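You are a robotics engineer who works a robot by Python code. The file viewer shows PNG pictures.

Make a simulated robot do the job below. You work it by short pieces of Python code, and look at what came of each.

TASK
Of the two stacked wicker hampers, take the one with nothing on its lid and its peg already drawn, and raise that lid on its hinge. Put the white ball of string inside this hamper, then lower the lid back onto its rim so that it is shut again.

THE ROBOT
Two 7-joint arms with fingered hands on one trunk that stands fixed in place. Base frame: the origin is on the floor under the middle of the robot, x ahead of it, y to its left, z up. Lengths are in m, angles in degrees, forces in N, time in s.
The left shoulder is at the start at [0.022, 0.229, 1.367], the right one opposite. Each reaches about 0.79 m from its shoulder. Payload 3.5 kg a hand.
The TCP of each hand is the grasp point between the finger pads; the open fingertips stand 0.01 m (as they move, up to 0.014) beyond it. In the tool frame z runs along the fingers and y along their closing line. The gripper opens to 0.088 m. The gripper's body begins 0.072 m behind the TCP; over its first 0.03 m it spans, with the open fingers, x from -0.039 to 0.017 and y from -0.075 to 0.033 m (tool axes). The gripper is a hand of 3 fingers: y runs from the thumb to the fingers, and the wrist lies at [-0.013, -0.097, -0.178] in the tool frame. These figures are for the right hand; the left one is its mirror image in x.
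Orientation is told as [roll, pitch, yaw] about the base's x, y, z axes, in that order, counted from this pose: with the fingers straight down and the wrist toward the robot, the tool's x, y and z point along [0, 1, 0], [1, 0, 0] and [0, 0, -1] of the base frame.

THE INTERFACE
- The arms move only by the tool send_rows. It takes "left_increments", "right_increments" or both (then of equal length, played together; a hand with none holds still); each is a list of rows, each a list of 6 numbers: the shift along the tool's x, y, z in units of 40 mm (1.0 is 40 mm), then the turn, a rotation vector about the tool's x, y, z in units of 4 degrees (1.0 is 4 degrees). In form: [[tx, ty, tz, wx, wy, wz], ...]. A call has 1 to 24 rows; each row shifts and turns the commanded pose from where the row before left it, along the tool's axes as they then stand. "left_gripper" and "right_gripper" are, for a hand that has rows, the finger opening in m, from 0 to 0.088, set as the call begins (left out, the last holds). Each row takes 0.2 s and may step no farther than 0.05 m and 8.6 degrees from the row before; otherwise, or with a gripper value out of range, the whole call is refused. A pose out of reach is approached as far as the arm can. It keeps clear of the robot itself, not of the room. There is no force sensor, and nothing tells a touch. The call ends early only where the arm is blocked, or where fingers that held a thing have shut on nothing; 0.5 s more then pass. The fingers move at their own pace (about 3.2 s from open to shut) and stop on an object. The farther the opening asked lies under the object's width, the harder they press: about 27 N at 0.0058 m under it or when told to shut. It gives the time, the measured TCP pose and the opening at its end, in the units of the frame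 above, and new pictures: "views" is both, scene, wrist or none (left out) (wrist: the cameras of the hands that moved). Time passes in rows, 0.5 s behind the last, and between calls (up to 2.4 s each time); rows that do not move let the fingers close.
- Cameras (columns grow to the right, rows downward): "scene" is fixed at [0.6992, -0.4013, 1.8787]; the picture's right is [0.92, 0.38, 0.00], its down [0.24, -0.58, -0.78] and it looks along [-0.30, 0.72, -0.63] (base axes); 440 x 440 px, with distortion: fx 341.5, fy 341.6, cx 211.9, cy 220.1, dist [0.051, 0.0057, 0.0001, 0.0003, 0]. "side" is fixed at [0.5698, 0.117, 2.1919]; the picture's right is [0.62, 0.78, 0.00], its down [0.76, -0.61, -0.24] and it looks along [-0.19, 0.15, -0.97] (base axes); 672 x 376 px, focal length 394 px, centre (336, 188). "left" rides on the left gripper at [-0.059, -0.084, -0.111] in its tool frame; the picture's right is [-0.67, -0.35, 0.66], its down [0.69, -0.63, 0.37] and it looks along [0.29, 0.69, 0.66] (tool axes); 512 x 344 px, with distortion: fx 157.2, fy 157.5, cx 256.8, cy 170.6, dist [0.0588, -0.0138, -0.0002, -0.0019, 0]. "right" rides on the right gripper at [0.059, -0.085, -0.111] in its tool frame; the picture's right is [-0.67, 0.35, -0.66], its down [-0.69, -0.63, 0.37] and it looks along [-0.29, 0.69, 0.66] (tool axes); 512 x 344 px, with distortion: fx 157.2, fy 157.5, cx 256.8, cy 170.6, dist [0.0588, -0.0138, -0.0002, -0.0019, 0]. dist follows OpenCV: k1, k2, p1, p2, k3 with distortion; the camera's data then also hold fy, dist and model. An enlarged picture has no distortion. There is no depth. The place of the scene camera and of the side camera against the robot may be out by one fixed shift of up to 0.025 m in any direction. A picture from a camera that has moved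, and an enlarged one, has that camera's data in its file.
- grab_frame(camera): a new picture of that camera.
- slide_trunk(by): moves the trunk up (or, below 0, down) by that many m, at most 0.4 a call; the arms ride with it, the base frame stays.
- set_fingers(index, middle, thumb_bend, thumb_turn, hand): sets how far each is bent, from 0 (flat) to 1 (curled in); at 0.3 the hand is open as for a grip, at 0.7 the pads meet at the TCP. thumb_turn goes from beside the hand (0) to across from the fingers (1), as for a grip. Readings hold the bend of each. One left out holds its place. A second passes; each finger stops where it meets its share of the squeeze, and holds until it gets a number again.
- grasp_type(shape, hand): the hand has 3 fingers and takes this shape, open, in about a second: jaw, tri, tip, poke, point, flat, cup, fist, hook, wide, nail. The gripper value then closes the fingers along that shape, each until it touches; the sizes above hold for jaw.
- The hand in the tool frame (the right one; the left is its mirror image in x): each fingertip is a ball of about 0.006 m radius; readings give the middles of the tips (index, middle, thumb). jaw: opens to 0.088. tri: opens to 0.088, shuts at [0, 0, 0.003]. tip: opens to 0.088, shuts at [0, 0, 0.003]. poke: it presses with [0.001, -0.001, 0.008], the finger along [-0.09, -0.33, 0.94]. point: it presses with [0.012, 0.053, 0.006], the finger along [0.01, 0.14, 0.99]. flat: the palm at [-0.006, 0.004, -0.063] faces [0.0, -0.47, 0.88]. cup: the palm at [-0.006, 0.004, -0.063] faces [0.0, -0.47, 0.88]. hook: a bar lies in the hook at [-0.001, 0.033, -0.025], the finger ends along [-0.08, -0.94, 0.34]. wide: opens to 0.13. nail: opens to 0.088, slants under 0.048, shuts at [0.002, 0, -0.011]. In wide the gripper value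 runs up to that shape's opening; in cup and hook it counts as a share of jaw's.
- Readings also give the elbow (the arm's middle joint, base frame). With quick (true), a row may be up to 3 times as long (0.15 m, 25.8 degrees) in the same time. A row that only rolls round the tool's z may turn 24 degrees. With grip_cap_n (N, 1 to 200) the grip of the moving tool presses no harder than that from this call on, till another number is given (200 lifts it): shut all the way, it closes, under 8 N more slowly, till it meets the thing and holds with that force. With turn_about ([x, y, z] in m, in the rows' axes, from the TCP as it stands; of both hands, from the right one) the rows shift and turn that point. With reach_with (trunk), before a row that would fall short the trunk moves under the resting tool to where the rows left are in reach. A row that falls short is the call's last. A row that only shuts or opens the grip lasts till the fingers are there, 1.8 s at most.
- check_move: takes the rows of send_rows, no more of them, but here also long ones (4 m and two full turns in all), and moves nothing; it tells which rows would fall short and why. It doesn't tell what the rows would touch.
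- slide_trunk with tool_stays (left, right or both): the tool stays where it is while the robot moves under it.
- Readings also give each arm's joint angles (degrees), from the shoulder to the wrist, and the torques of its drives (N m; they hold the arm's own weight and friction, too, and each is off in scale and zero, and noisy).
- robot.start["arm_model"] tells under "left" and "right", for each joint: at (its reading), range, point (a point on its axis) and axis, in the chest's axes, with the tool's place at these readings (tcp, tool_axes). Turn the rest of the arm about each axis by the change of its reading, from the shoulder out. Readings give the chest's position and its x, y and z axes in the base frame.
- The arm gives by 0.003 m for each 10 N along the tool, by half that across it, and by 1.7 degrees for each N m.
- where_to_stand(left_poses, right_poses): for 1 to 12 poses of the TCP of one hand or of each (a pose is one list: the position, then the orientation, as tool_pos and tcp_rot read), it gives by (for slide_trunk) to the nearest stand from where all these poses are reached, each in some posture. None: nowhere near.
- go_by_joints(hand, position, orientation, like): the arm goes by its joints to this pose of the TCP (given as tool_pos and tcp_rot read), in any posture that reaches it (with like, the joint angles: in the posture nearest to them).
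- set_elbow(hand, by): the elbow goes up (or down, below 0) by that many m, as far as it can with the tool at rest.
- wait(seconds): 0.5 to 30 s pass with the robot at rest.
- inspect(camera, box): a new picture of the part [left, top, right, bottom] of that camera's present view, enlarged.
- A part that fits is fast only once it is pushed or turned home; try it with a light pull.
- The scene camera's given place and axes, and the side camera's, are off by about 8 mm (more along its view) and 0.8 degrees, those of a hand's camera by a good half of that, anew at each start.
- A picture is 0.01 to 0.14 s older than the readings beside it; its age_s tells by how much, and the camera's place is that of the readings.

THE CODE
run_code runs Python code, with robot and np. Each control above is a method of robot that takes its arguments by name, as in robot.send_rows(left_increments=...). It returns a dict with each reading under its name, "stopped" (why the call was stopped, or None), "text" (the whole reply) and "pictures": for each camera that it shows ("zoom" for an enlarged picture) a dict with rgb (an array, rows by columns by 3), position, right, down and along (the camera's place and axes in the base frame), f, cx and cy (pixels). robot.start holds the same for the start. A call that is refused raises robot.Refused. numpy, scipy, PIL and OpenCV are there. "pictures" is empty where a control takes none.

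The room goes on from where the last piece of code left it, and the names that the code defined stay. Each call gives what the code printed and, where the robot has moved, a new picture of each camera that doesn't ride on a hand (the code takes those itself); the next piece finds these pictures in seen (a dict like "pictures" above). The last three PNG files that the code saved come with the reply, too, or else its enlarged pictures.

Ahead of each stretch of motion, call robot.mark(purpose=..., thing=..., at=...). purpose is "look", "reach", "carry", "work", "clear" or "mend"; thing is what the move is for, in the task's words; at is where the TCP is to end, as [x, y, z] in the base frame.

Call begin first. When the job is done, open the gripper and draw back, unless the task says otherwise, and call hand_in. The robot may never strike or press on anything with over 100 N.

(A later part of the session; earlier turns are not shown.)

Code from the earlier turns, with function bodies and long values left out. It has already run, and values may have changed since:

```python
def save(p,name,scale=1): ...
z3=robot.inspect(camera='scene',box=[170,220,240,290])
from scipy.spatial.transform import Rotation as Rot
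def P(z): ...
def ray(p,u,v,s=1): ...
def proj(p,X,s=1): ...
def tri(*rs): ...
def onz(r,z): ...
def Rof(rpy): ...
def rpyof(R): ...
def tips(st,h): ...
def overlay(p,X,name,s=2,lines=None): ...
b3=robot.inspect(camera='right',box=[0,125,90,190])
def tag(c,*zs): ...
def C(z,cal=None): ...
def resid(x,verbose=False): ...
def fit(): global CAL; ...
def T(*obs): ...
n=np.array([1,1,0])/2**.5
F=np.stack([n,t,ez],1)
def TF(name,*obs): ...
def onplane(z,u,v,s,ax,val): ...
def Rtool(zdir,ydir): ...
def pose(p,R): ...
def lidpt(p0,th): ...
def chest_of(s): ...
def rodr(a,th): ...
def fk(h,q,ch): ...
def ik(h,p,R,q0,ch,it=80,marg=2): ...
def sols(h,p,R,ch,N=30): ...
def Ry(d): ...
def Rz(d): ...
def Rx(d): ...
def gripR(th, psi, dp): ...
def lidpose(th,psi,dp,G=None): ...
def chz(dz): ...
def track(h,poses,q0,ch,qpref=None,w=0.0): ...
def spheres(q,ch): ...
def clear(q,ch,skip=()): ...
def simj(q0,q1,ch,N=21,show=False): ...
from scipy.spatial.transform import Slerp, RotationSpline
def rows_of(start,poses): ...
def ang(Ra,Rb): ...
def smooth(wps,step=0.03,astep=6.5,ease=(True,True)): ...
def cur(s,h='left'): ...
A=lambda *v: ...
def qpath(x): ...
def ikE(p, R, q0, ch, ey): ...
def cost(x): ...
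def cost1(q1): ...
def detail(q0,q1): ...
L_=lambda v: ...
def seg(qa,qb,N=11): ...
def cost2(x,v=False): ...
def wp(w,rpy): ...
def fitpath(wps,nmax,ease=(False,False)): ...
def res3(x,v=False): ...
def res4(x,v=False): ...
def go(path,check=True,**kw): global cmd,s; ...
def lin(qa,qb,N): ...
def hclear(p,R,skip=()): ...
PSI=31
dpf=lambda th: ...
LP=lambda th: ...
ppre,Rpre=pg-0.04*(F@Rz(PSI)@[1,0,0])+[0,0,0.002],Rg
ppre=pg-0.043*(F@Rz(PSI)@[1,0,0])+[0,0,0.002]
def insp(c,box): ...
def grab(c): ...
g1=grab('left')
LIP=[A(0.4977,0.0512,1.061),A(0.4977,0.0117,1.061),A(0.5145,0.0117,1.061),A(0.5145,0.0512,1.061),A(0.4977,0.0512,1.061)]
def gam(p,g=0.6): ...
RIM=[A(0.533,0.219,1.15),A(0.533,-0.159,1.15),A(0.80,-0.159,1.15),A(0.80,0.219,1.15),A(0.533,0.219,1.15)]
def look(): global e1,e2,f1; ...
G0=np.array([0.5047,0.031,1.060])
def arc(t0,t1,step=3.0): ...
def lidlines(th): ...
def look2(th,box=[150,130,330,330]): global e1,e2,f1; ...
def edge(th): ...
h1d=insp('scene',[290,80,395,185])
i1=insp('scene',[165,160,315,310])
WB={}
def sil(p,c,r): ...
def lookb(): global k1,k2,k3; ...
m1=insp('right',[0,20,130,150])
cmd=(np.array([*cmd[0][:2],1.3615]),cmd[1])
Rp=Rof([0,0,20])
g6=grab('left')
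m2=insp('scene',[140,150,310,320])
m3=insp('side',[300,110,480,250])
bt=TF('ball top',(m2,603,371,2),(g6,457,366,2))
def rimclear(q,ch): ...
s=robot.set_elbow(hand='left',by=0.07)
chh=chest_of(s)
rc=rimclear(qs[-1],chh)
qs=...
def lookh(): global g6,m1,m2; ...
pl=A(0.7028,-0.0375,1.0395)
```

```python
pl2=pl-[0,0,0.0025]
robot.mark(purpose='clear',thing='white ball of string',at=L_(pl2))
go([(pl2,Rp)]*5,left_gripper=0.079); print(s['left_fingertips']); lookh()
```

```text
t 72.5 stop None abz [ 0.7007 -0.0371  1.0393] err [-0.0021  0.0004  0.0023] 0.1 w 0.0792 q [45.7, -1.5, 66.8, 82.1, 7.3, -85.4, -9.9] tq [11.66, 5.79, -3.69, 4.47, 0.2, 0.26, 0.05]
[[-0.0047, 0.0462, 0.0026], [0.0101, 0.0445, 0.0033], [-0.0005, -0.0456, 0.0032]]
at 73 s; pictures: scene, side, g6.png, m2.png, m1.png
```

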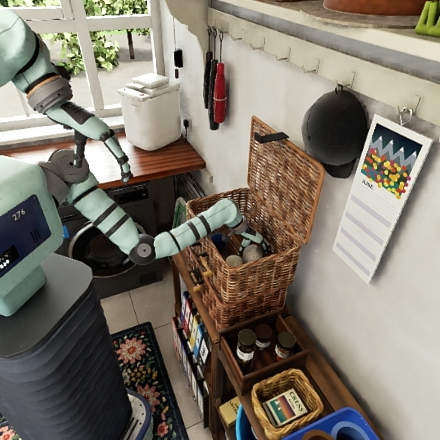

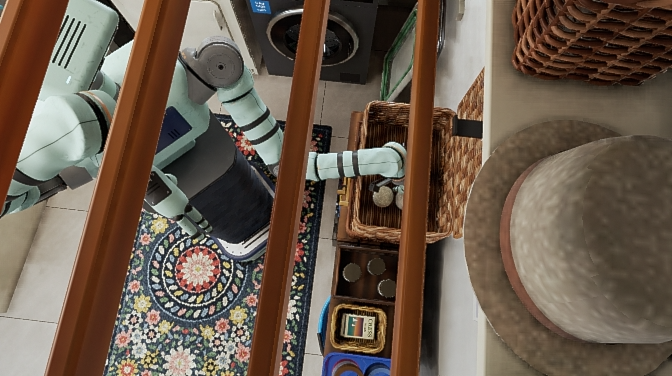

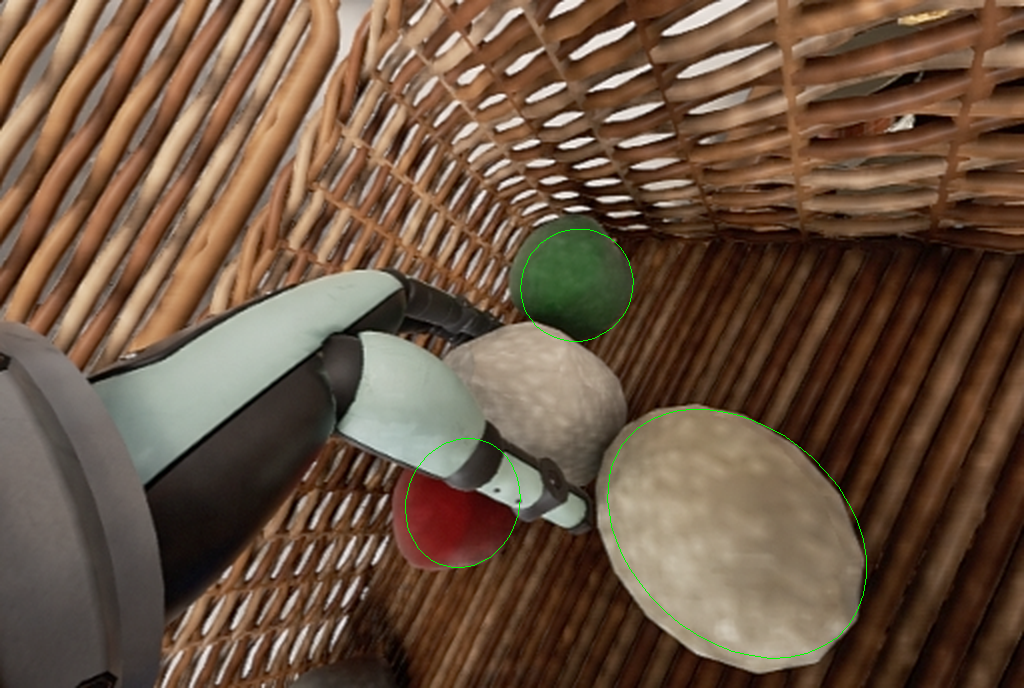

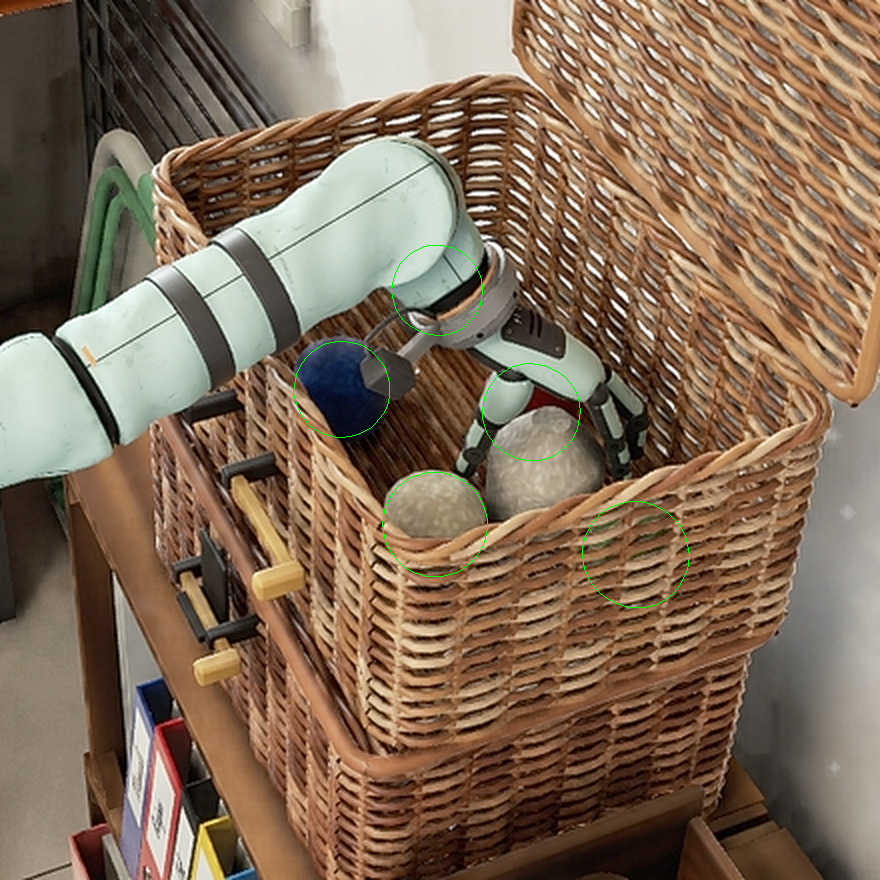

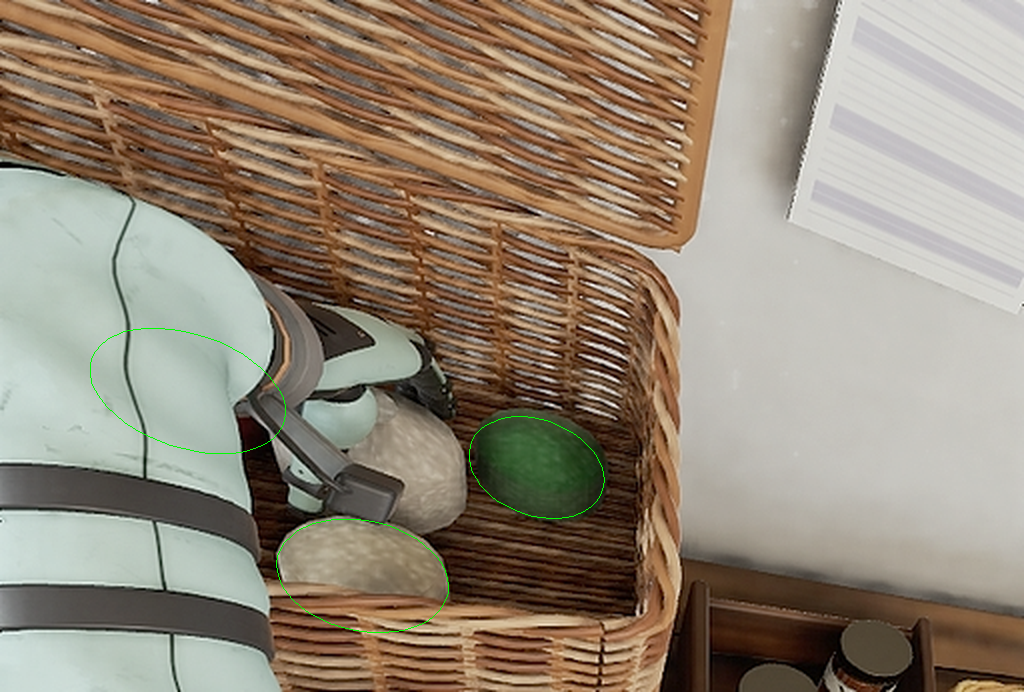

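```python
TH=90.6
pg2,Rg2=LP(TH)
h1e=insp('scene',[290,80,395,185]); print('lid change',np.abs(P(h1e)['rgb'].astype(float)-P(h1d)['rgb'])[250:,:170].mean())
p_up=(pl2+[0,0,0.06],Rp)
wps=[p_up,(A(0.69,-0.037,1.20),Rof([0,-2,23])),(A(0.66,-0.02,1.40),Slerp([0,1],Rot.from_matrix([Rp,Rg2]))(0.75).as_matrix()),(A(0.68,0.0,1.475),Rg2),(pg2+A(0,-0.012,0.032),Rg2),(pg2+A(0,-0.004,0.018),Rg2)]
path=smooth(wps,0.035,5,(True,True)); print(len(path),min(hclear(*w,skip=('hampers','cap')) for w in path[:-2]),[(w[0]@F).round(3) for w in path[-7:]])
p2,k=fitpath(wps,12)
print(robot.check_move(left_increments=rows_of(cmd,[p_up]+p2+[LP(th) for th in range(90,-1,-10)]+[(ppre,Rpre)]))['text'])
qs,es=track('left',[p_up]+path+[LP(th) for th in range(90,-1,-3)],s['left_joint angles'],chh); print(qs[::5].round(0),qs[-1].round(0),es.max())
```

```text
lid change 6.253384932920537
16 (0.019, 'lipup', 3) [array([ 0.66 , -0.022,  1.383]), array([ 0.66 , -0.018,  1.411]), array([ 0.665, -0.013,  1.444]), array([ 0.676, -0.003,  1.473]), array([0.707, 0.01 , 1.475]), array([0.722, 0.022, 1.472]), array([0.722, 0.027, 1.461])]
every row is in reach
left fingertips at the last pose, as now bent (base frame): [[0.324, 0.331, 1.107], [0.31, 0.334, 1.106], [0.322, 0.345, 1.016]]
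[[  52.   -1.   68.   87.    7.  -96.   -7.]
 [  65.   -2.   66.   99.    0. -113.   -0.]
 [  73.    1.   47.  101.  -19. -118.    4.]
 [  79.   17.   41.   83.  -24. -111.    4.]
 [  64.    8.   36.  107.  -23. -109.    1.]
 [  45.   -2.   23.  128.  -29. -101.    6.]
 [  19.   -5.    5.  138.  -46.  -87.   23.]
 [  -5.   -2.   -9.  133.  -73.  -78.   58.]
 [ -13.    0.  -13.  114.  -93.  -86.   99.]
 [  -8.   -2.   -6.   85. -100. -107.  138.]] [  -2.   -3.    1.   70. -100. -119.  155.] 0.00029223027830533005
at 73 s; pictures: scene, side, 442_zoom.png
```

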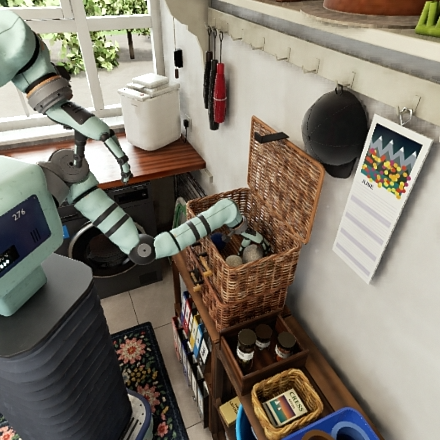

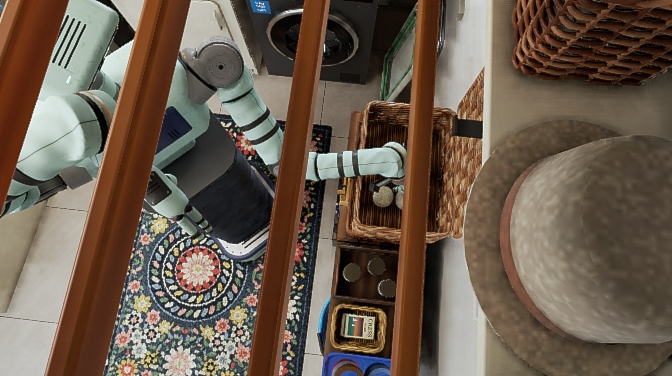

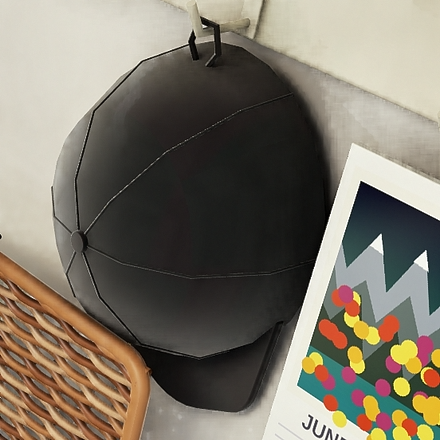

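```python
robot.mark(purpose='clear',thing='white ball of string',at=L_(p_up[0]))
if go(smooth([cmd,p_up],0.025,5,(True,False))):
    robot.mark(purpose='reach',thing='hasp on the lid of the upper hamper',at=L_(pg2))
    go(path,left_gripper=0.024)
f1=insp('left',[235,155,315,245]); e1=insp('scene',[230,100,300,170]); m2=insp('scene',[160,180,310,320])
save(gam(f1),'f1.png',2);overlay(gam(C(e1),0.8),tips(s,'left'),'e1.png',2,lidlines(TH)[1:]);overlay(gam(C(m2),0.8),None,'m2.png',2,[sil(m2,F@WB[k],0.0305) for k in WB])
```

```text
t 73.9 stop None abz [ 0.7    -0.0366  1.0976] err [-0.0028  0.0009  0.0006] 0.1 w 0.0792 q [51.5, -1.5, 67.8, 88.3, 7.1, -96.1, -7.2] tq [11.73, 5.77, -4.12, 4.11, 0.24, 0.23, 0.13]
t 77.5 stop None abz [0.7196 0.0264 1.4624] err [-0.0025 -0.0006  0.0012] 0.34 w 0.0242 q [75.3, 17.3, 39.0, 86.6, -19.7, -113.6, 4.8] tq [12.7, 6.18, -2.68, 2.77, -0.04, 0.36, 0.15]
at 77 s; pictures: scene, side, f1.png, e1.png, m2.png
```

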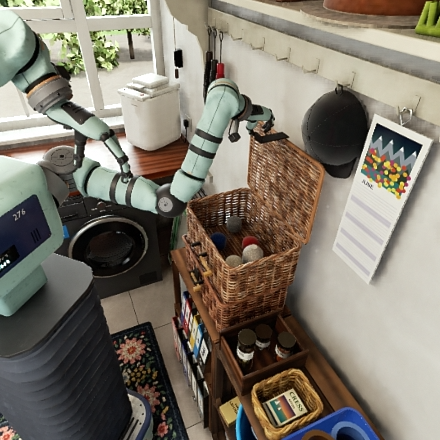

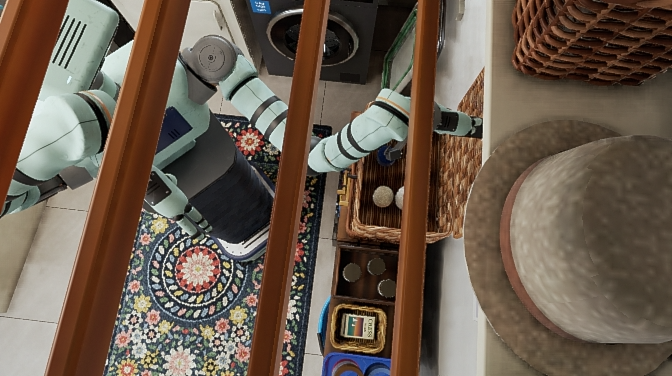

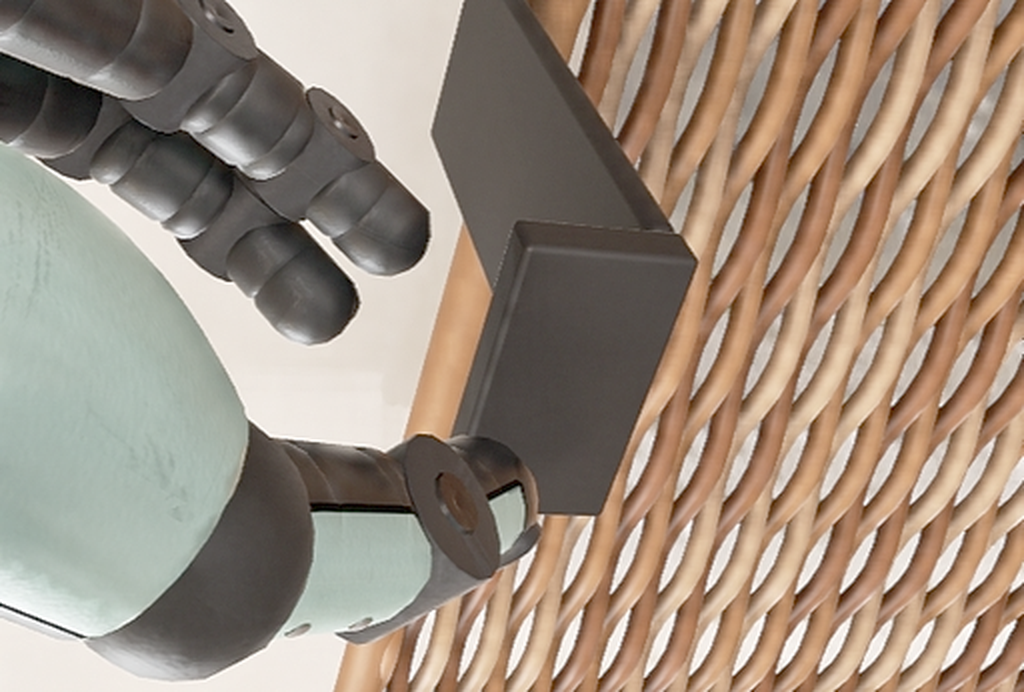

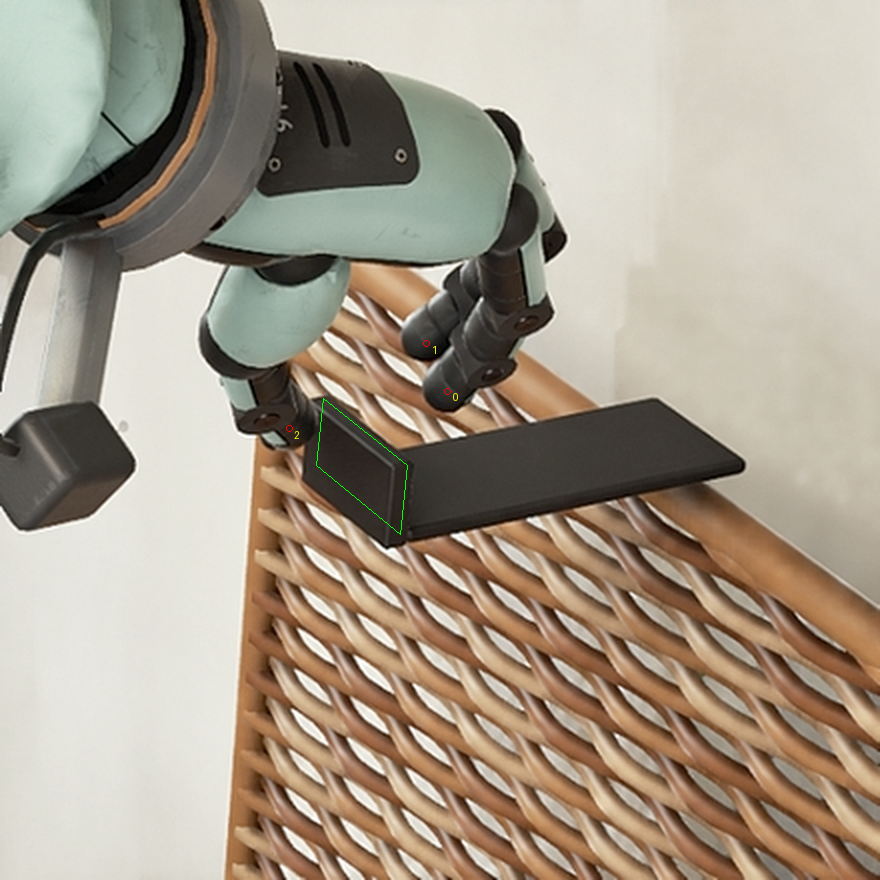

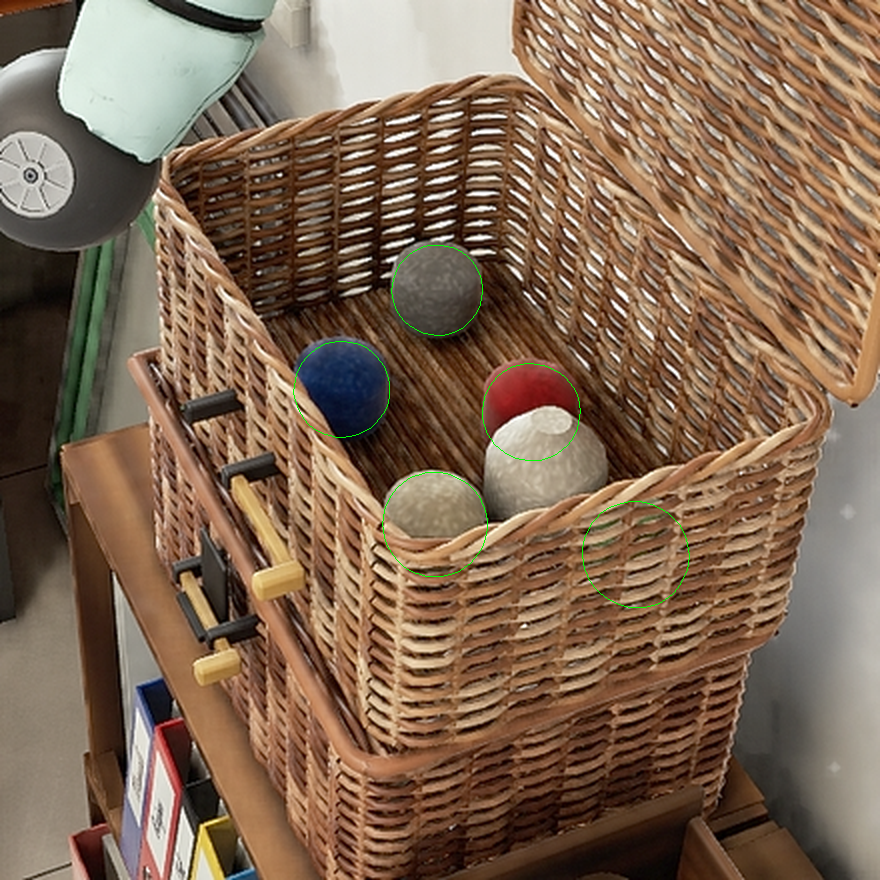

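```python
def LP(th):
    G=G0-np.array([np.interp(th,[0,30,90],[0.0005,0.001,0.0025]),0,0]); return lidpose(th,PSI,dpf(th),G)
TH=90.2; pg2,Rg2=LP(TH)
robot.mark(purpose='reach',thing='hasp on the lid of the upper hamper',at=L_(pg2))
go(smooth([cmd,(pg2,Rg2)],0.01,4),left_gripper=0.018)
go([(pg2,Rg2)]*3,left_gripper=0.0,grip_cap_n=14); print(s['left_fingertips'],s['left_bend'])
f1=insp('left',[235,155,315,245]); e1=insp('scene',[230,100,300,170])
save(gam(f1),'f1.png',2);overlay(gam(C(e1),0.8),tips(s,'left'),'e1.png',2)
```

```text
t 78.6 stop None abz [0.7184 0.0304 1.4467] err [-0.0016 -0.0006  0.0016] 0.44 w 0.0173 q [72.7, 16.1, 39.4, 89.4, -19.3, -113.1, 4.2] tq [13.05, 6.2, -2.35, 2.58, 0.0, 0.26, 0.1]
t 80.4 stop None abz [0.7168 0.0315 1.4474] err [-0.0033  0.0005  0.0023] 0.35 w 0.0001 q [72.9, 16.2, 39.3, 89.1, -19.8, -113.1, 4.8] tq [11.93, 3.29, -2.05, 1.56, 0.82, 0.26, 0.08]
[[-0.0094, 0.0031, 0.0036], [0.0085, 0.0036, 0.0023], [-0.002, -0.0115, 0.0029]] [0.68, 0.71, 0.69, 1.0]
at 80 s; pictures: scene, side, f1.png, e1.png
```

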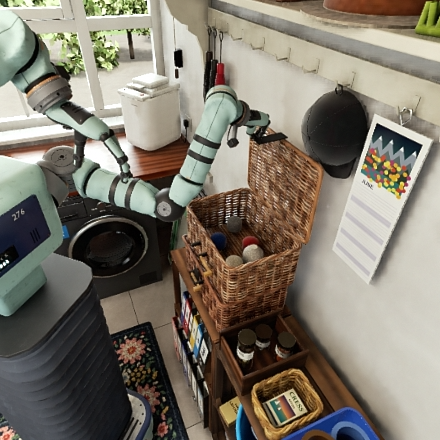

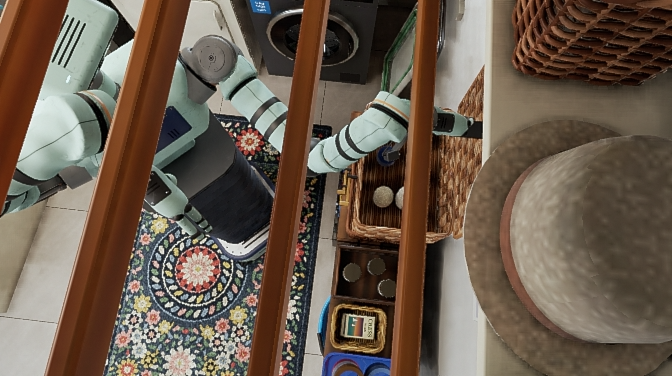

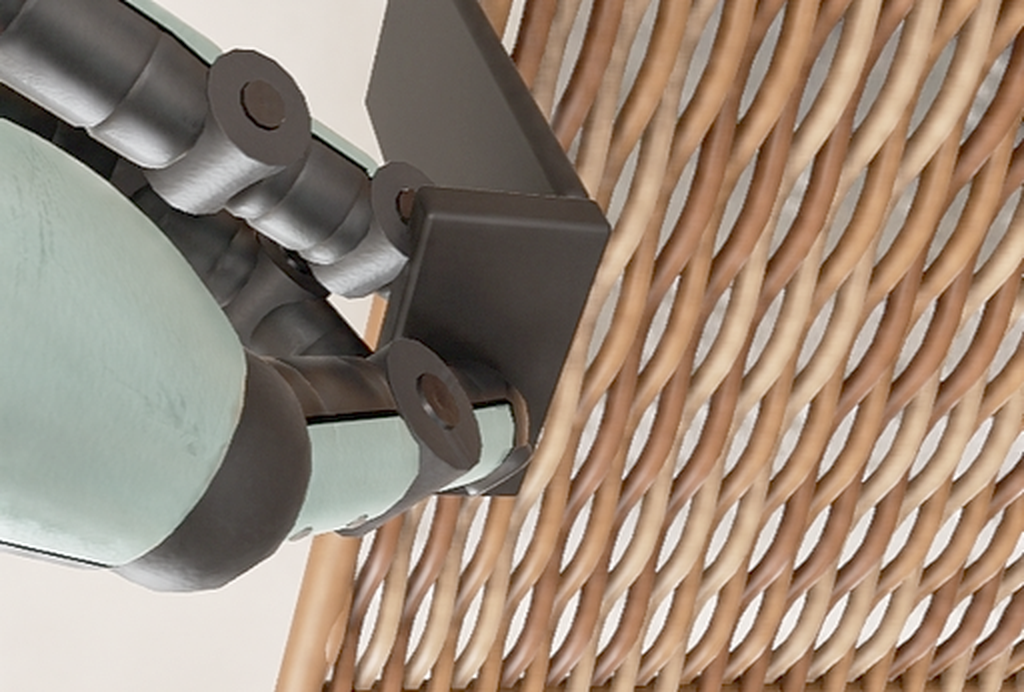

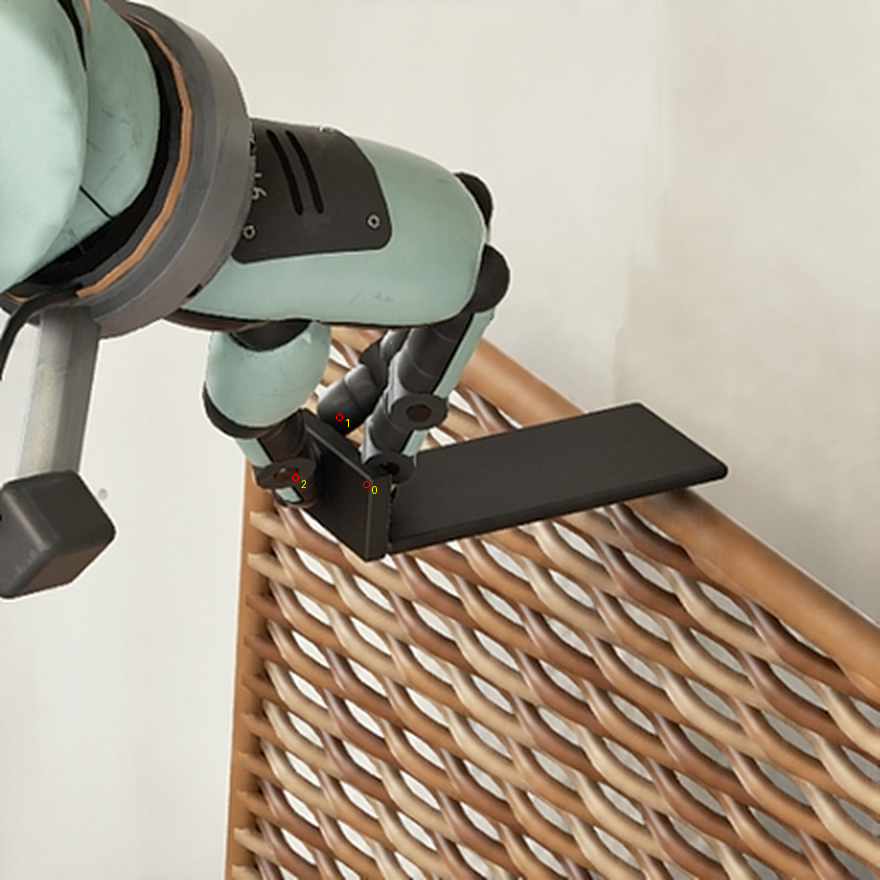

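```python
robot.mark(purpose='work',thing='lid of the upper hamper',at=L_(LP(0)[0]))
go(arc(TH,58,3.0)); print(s['left_fingertips'],s['left_bend'],np.array(s['left_elbow'])@F)
look(); 
```

```text
t 83.6 stop None abz [0.5715 0.0311 1.3544] err [-0.0013  0.0001  0.0005] 0.5 w 0.0001 q [28.6, 12.3, 4.9, 135.6, -20.9, -115.7, 31.7] tq [8.62, 3.13, 0.51, 2.6, -0.13, 0.27, 0.0]
[[-0.0086, 0.004, 0.0046], [0.0078, 0.0049, 0.0034], [-0.0022, -0.009, 0.0031]] [0.69, 0.7, 0.68, 1.0] [0.3425 0.0712 1.1315]
at 84 s; pictures: scene, side, f1.png, e1.png, e2.png
```

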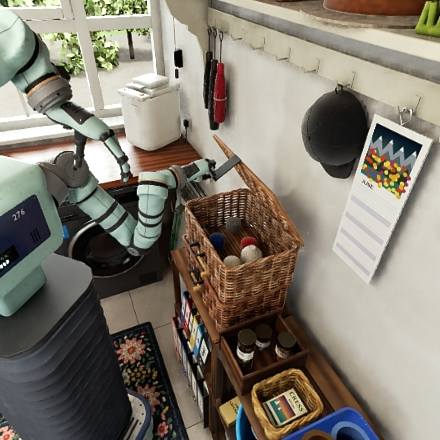

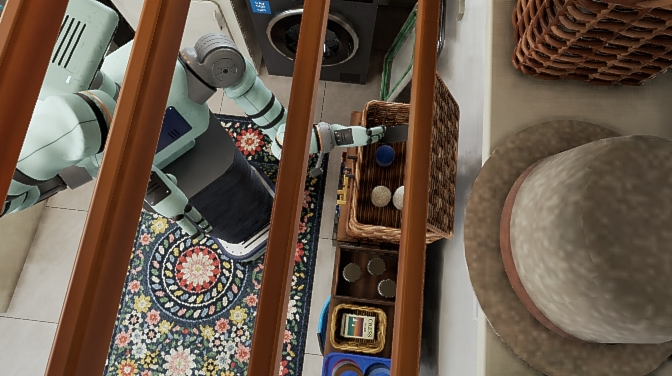

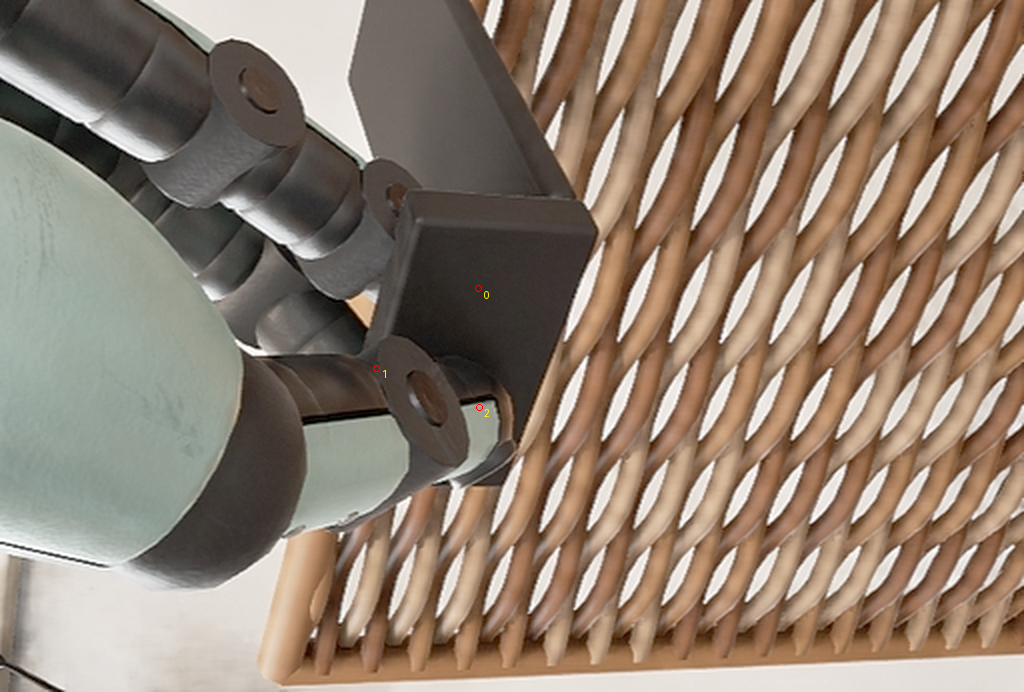

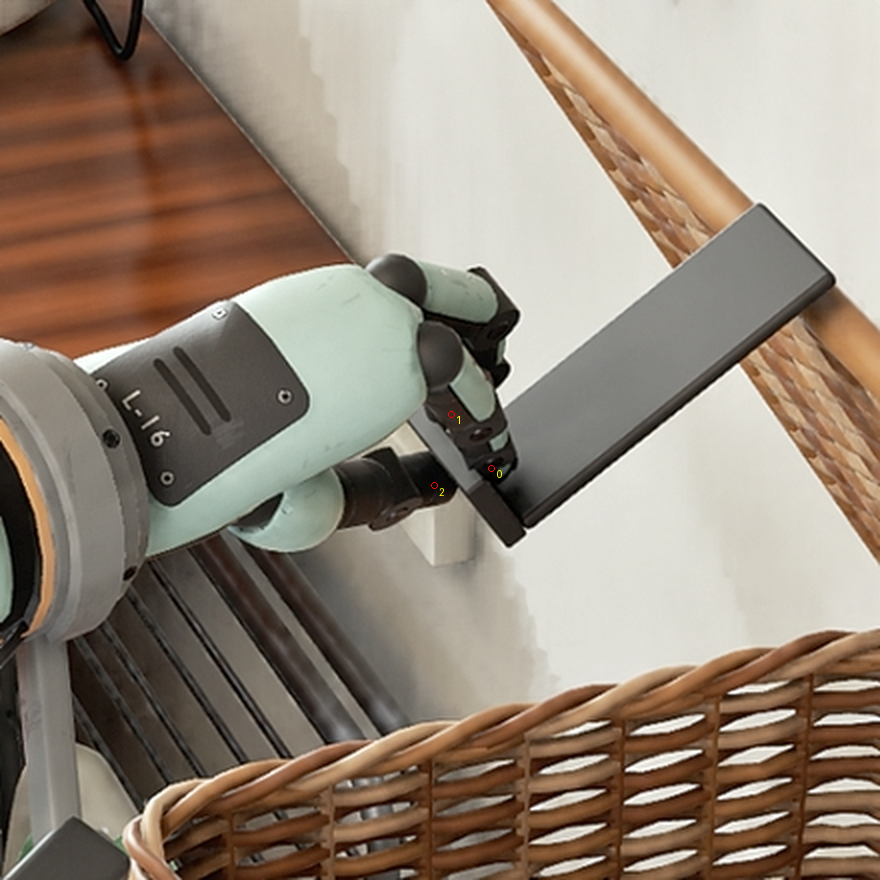

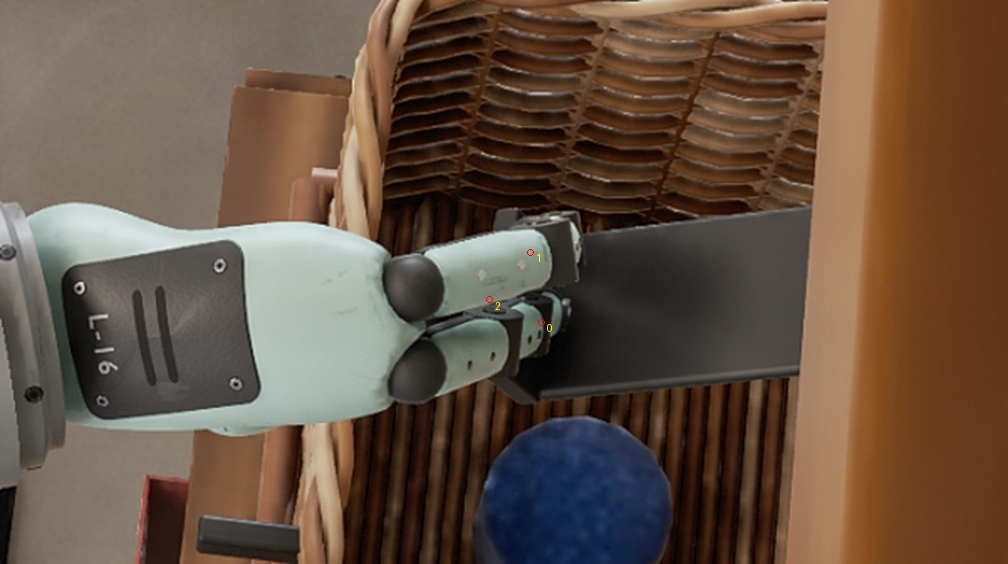

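```python
i2b=insp('side',[330,90,480,250]); m2b=insp('scene',[160,180,310,320]); m1b=insp('right',[0,20,130,150]); b1b=insp('side',[325,145,375,210]); z3b=insp('scene',[170,220,240,290])
save(gam(i2b,0.8),'i2.png',1.5); overlay(gam(C(m2b),0.8),None,'m2.png',2,[sil(m2,F@WB[k],0.0305) for k in WB]+lidlines(58)); save(P(b1b),'b1.png',1.5)
```

```text
at 84 s; pictures: i2.png, m2.png, b1.png
```

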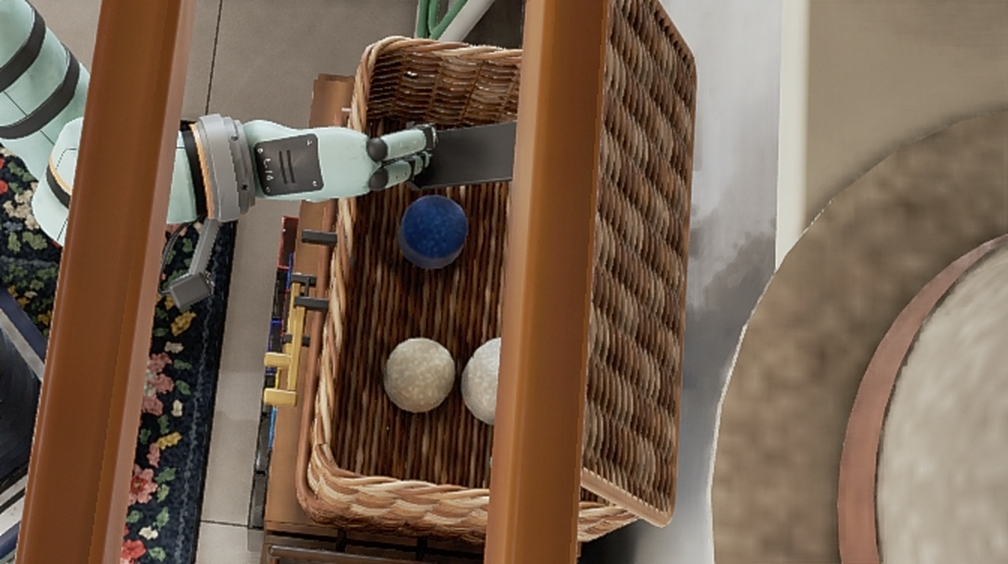

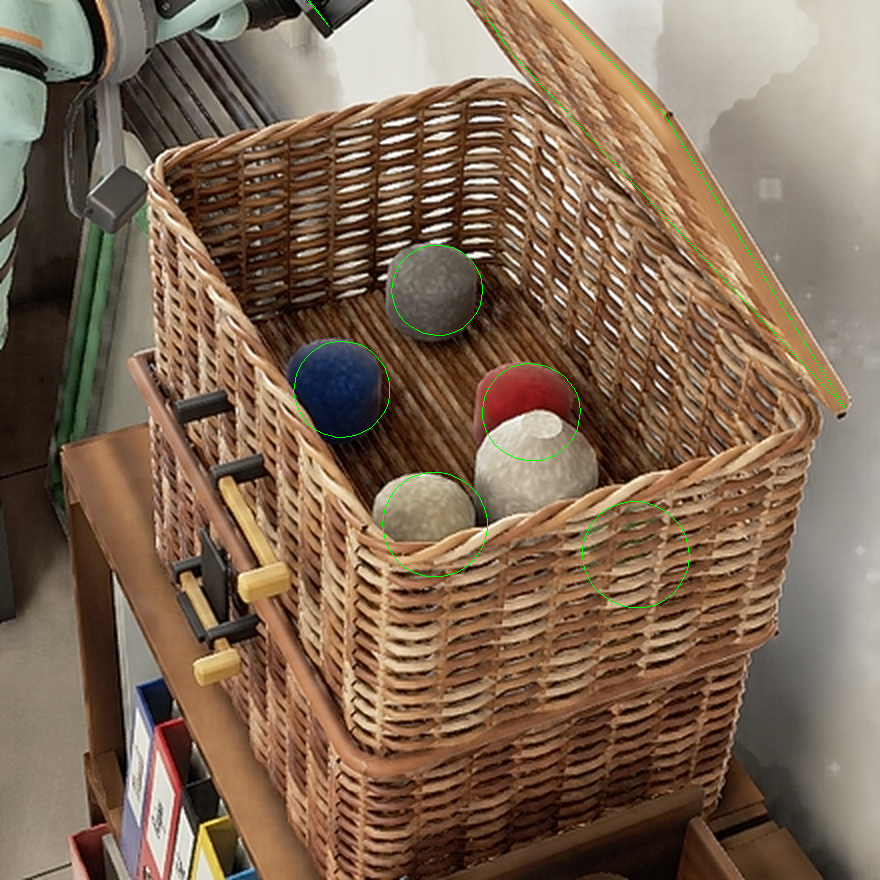

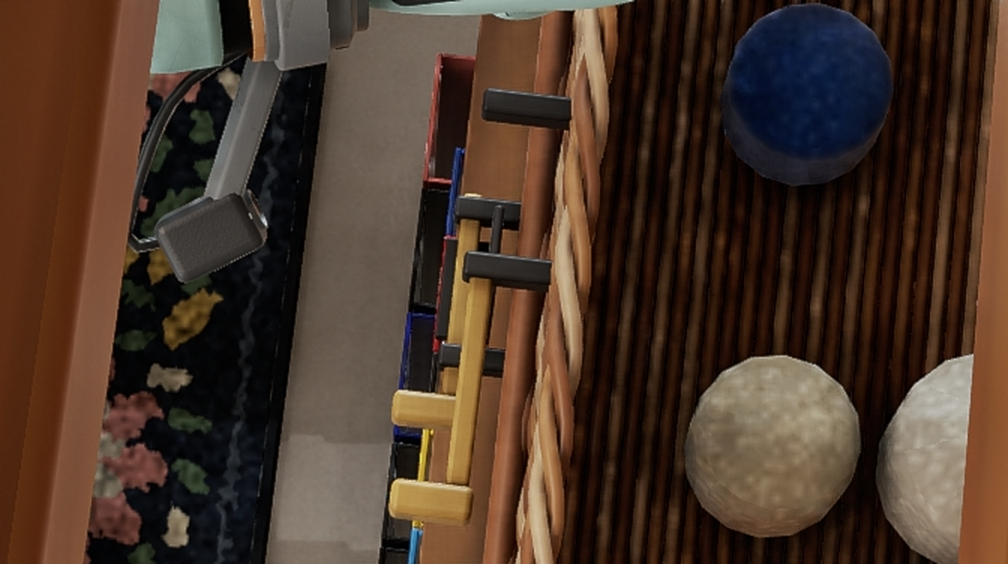

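```python
robot.mark(purpose='work',thing='lid of the upper hamper',at=L_(LP(0)[0]))
go(arc(58,4,3.2)); print(s['left_fingertips'],s['left_bend'],np.array(s['left_elbow'])@F)
f1=insp('left',[235,155,315,245]); b1b=insp('side',[325,145,375,210]); z3b=insp('scene',[170,220,240,290])
save(gam(f1),'f1.png',2); save(P(b1b),'b1.png',1.5); save(P(z3b),'z3.png',2)
```

```text
t 88.6 stop None abz [0.4974 0.0313 1.0819] err [-0.0016  0.0003  0.0008] 0.11 w 0.0001 q [-4.8, 7.2, -15.5, 80.4, -83.3, -122.1, 143.2] tq [2.86, 1.87, 1.26, 4.75, -0.25, -0.32, -0.01]
[[-0.0086, 0.004, 0.0046], [0.0078, 0.0049, 0.0034], [-0.0022, -0.009, 0.0031]] [0.69, 0.71, 0.68, 1.0] [0.2    0.183  1.0737]
at 89 s; pictures: scene, side, f1.png, b1.png, z3.png
```

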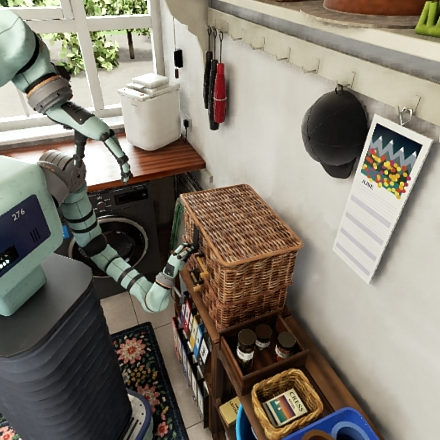

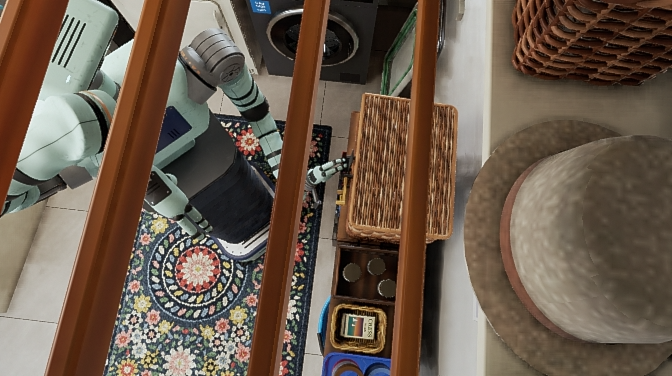

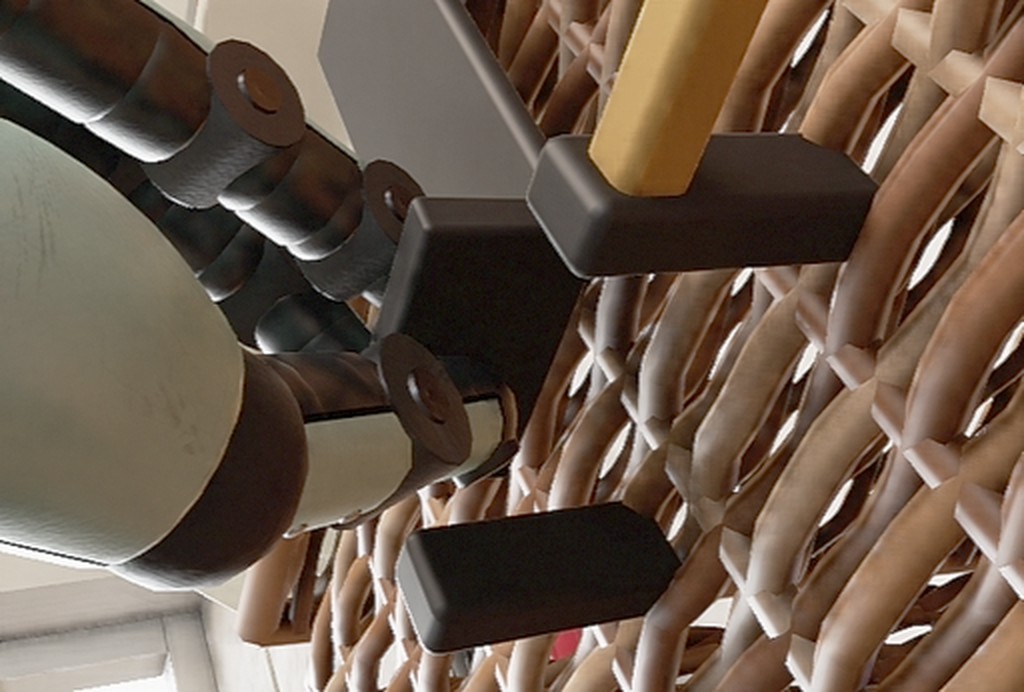

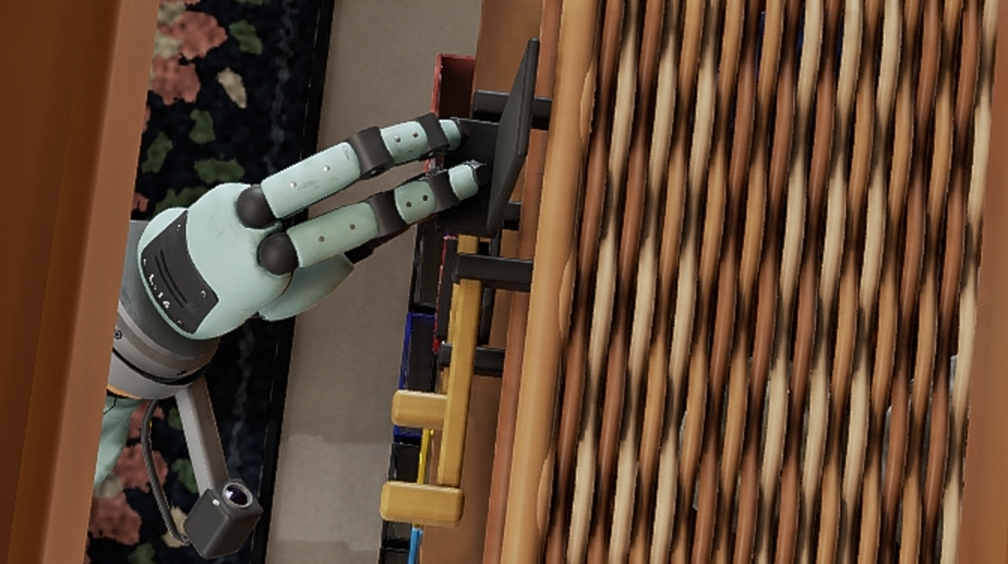

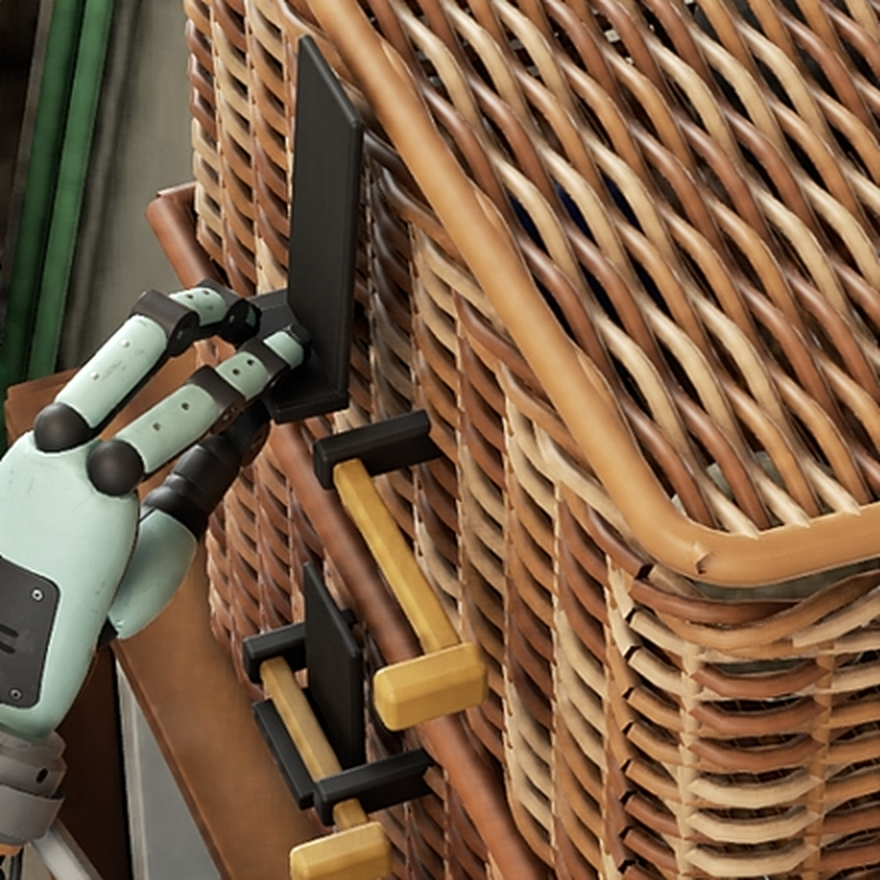

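```python
robot.mark(purpose='work',thing='lid of the upper hamper',at=L_(LP(0.1)[0]))
if go(arc(4,0.1,1.5)):
    print(s['left_fingertips'])
    robot.mark(purpose='clear',thing='lid of the upper hamper',at=L_(cmd[0]-0.002*n))
    go([(cmd[0]-0.001*n,cmd[1])]+[(cmd[0]-0.002*n,cmd[1])]*2,left_gripper=0.022)
f1=insp('left',[235,155,315,245]); z3b=insp('scene',[170,220,240,290])
save(gam(f1),'f1.png',2); overlay(C(z3b),None,'z3.png',2,[[p+A(0.003,-0.001,0) for p in L] for L in (RIM,LIP)])
```

```text
t 90.7 stop None abz [0.5021 0.0305 1.0615] err [-0.0019 -0.0005  0.001 ] 0.33 w 0.0001 q [-1.5, 4.3, -10.7, 69.8, -84.1, -127.8, 155.7] tq [2.86, 1.19, 0.55, 4.41, -0.01, -0.17, -0.07]
[[-0.0086, 0.004, 0.0046], [0.0078, 0.0049, 0.0034], [-0.0022, -0.009, 0.0031]]
t 92.5 stop None abz [0.5008 0.0313 1.061 ] err [-0.0012  0.0003  0.0005] 0.13 w 0.0241 q [-1.7, 4.2, -10.7, 69.9, -84.1, -127.8, 155.5] tq [4.53, 0.7, 0.43, 4.63, -0.35, -0.37, 0.1]
at 93 s; pictures: scene, side, f1.png, z3.png
```

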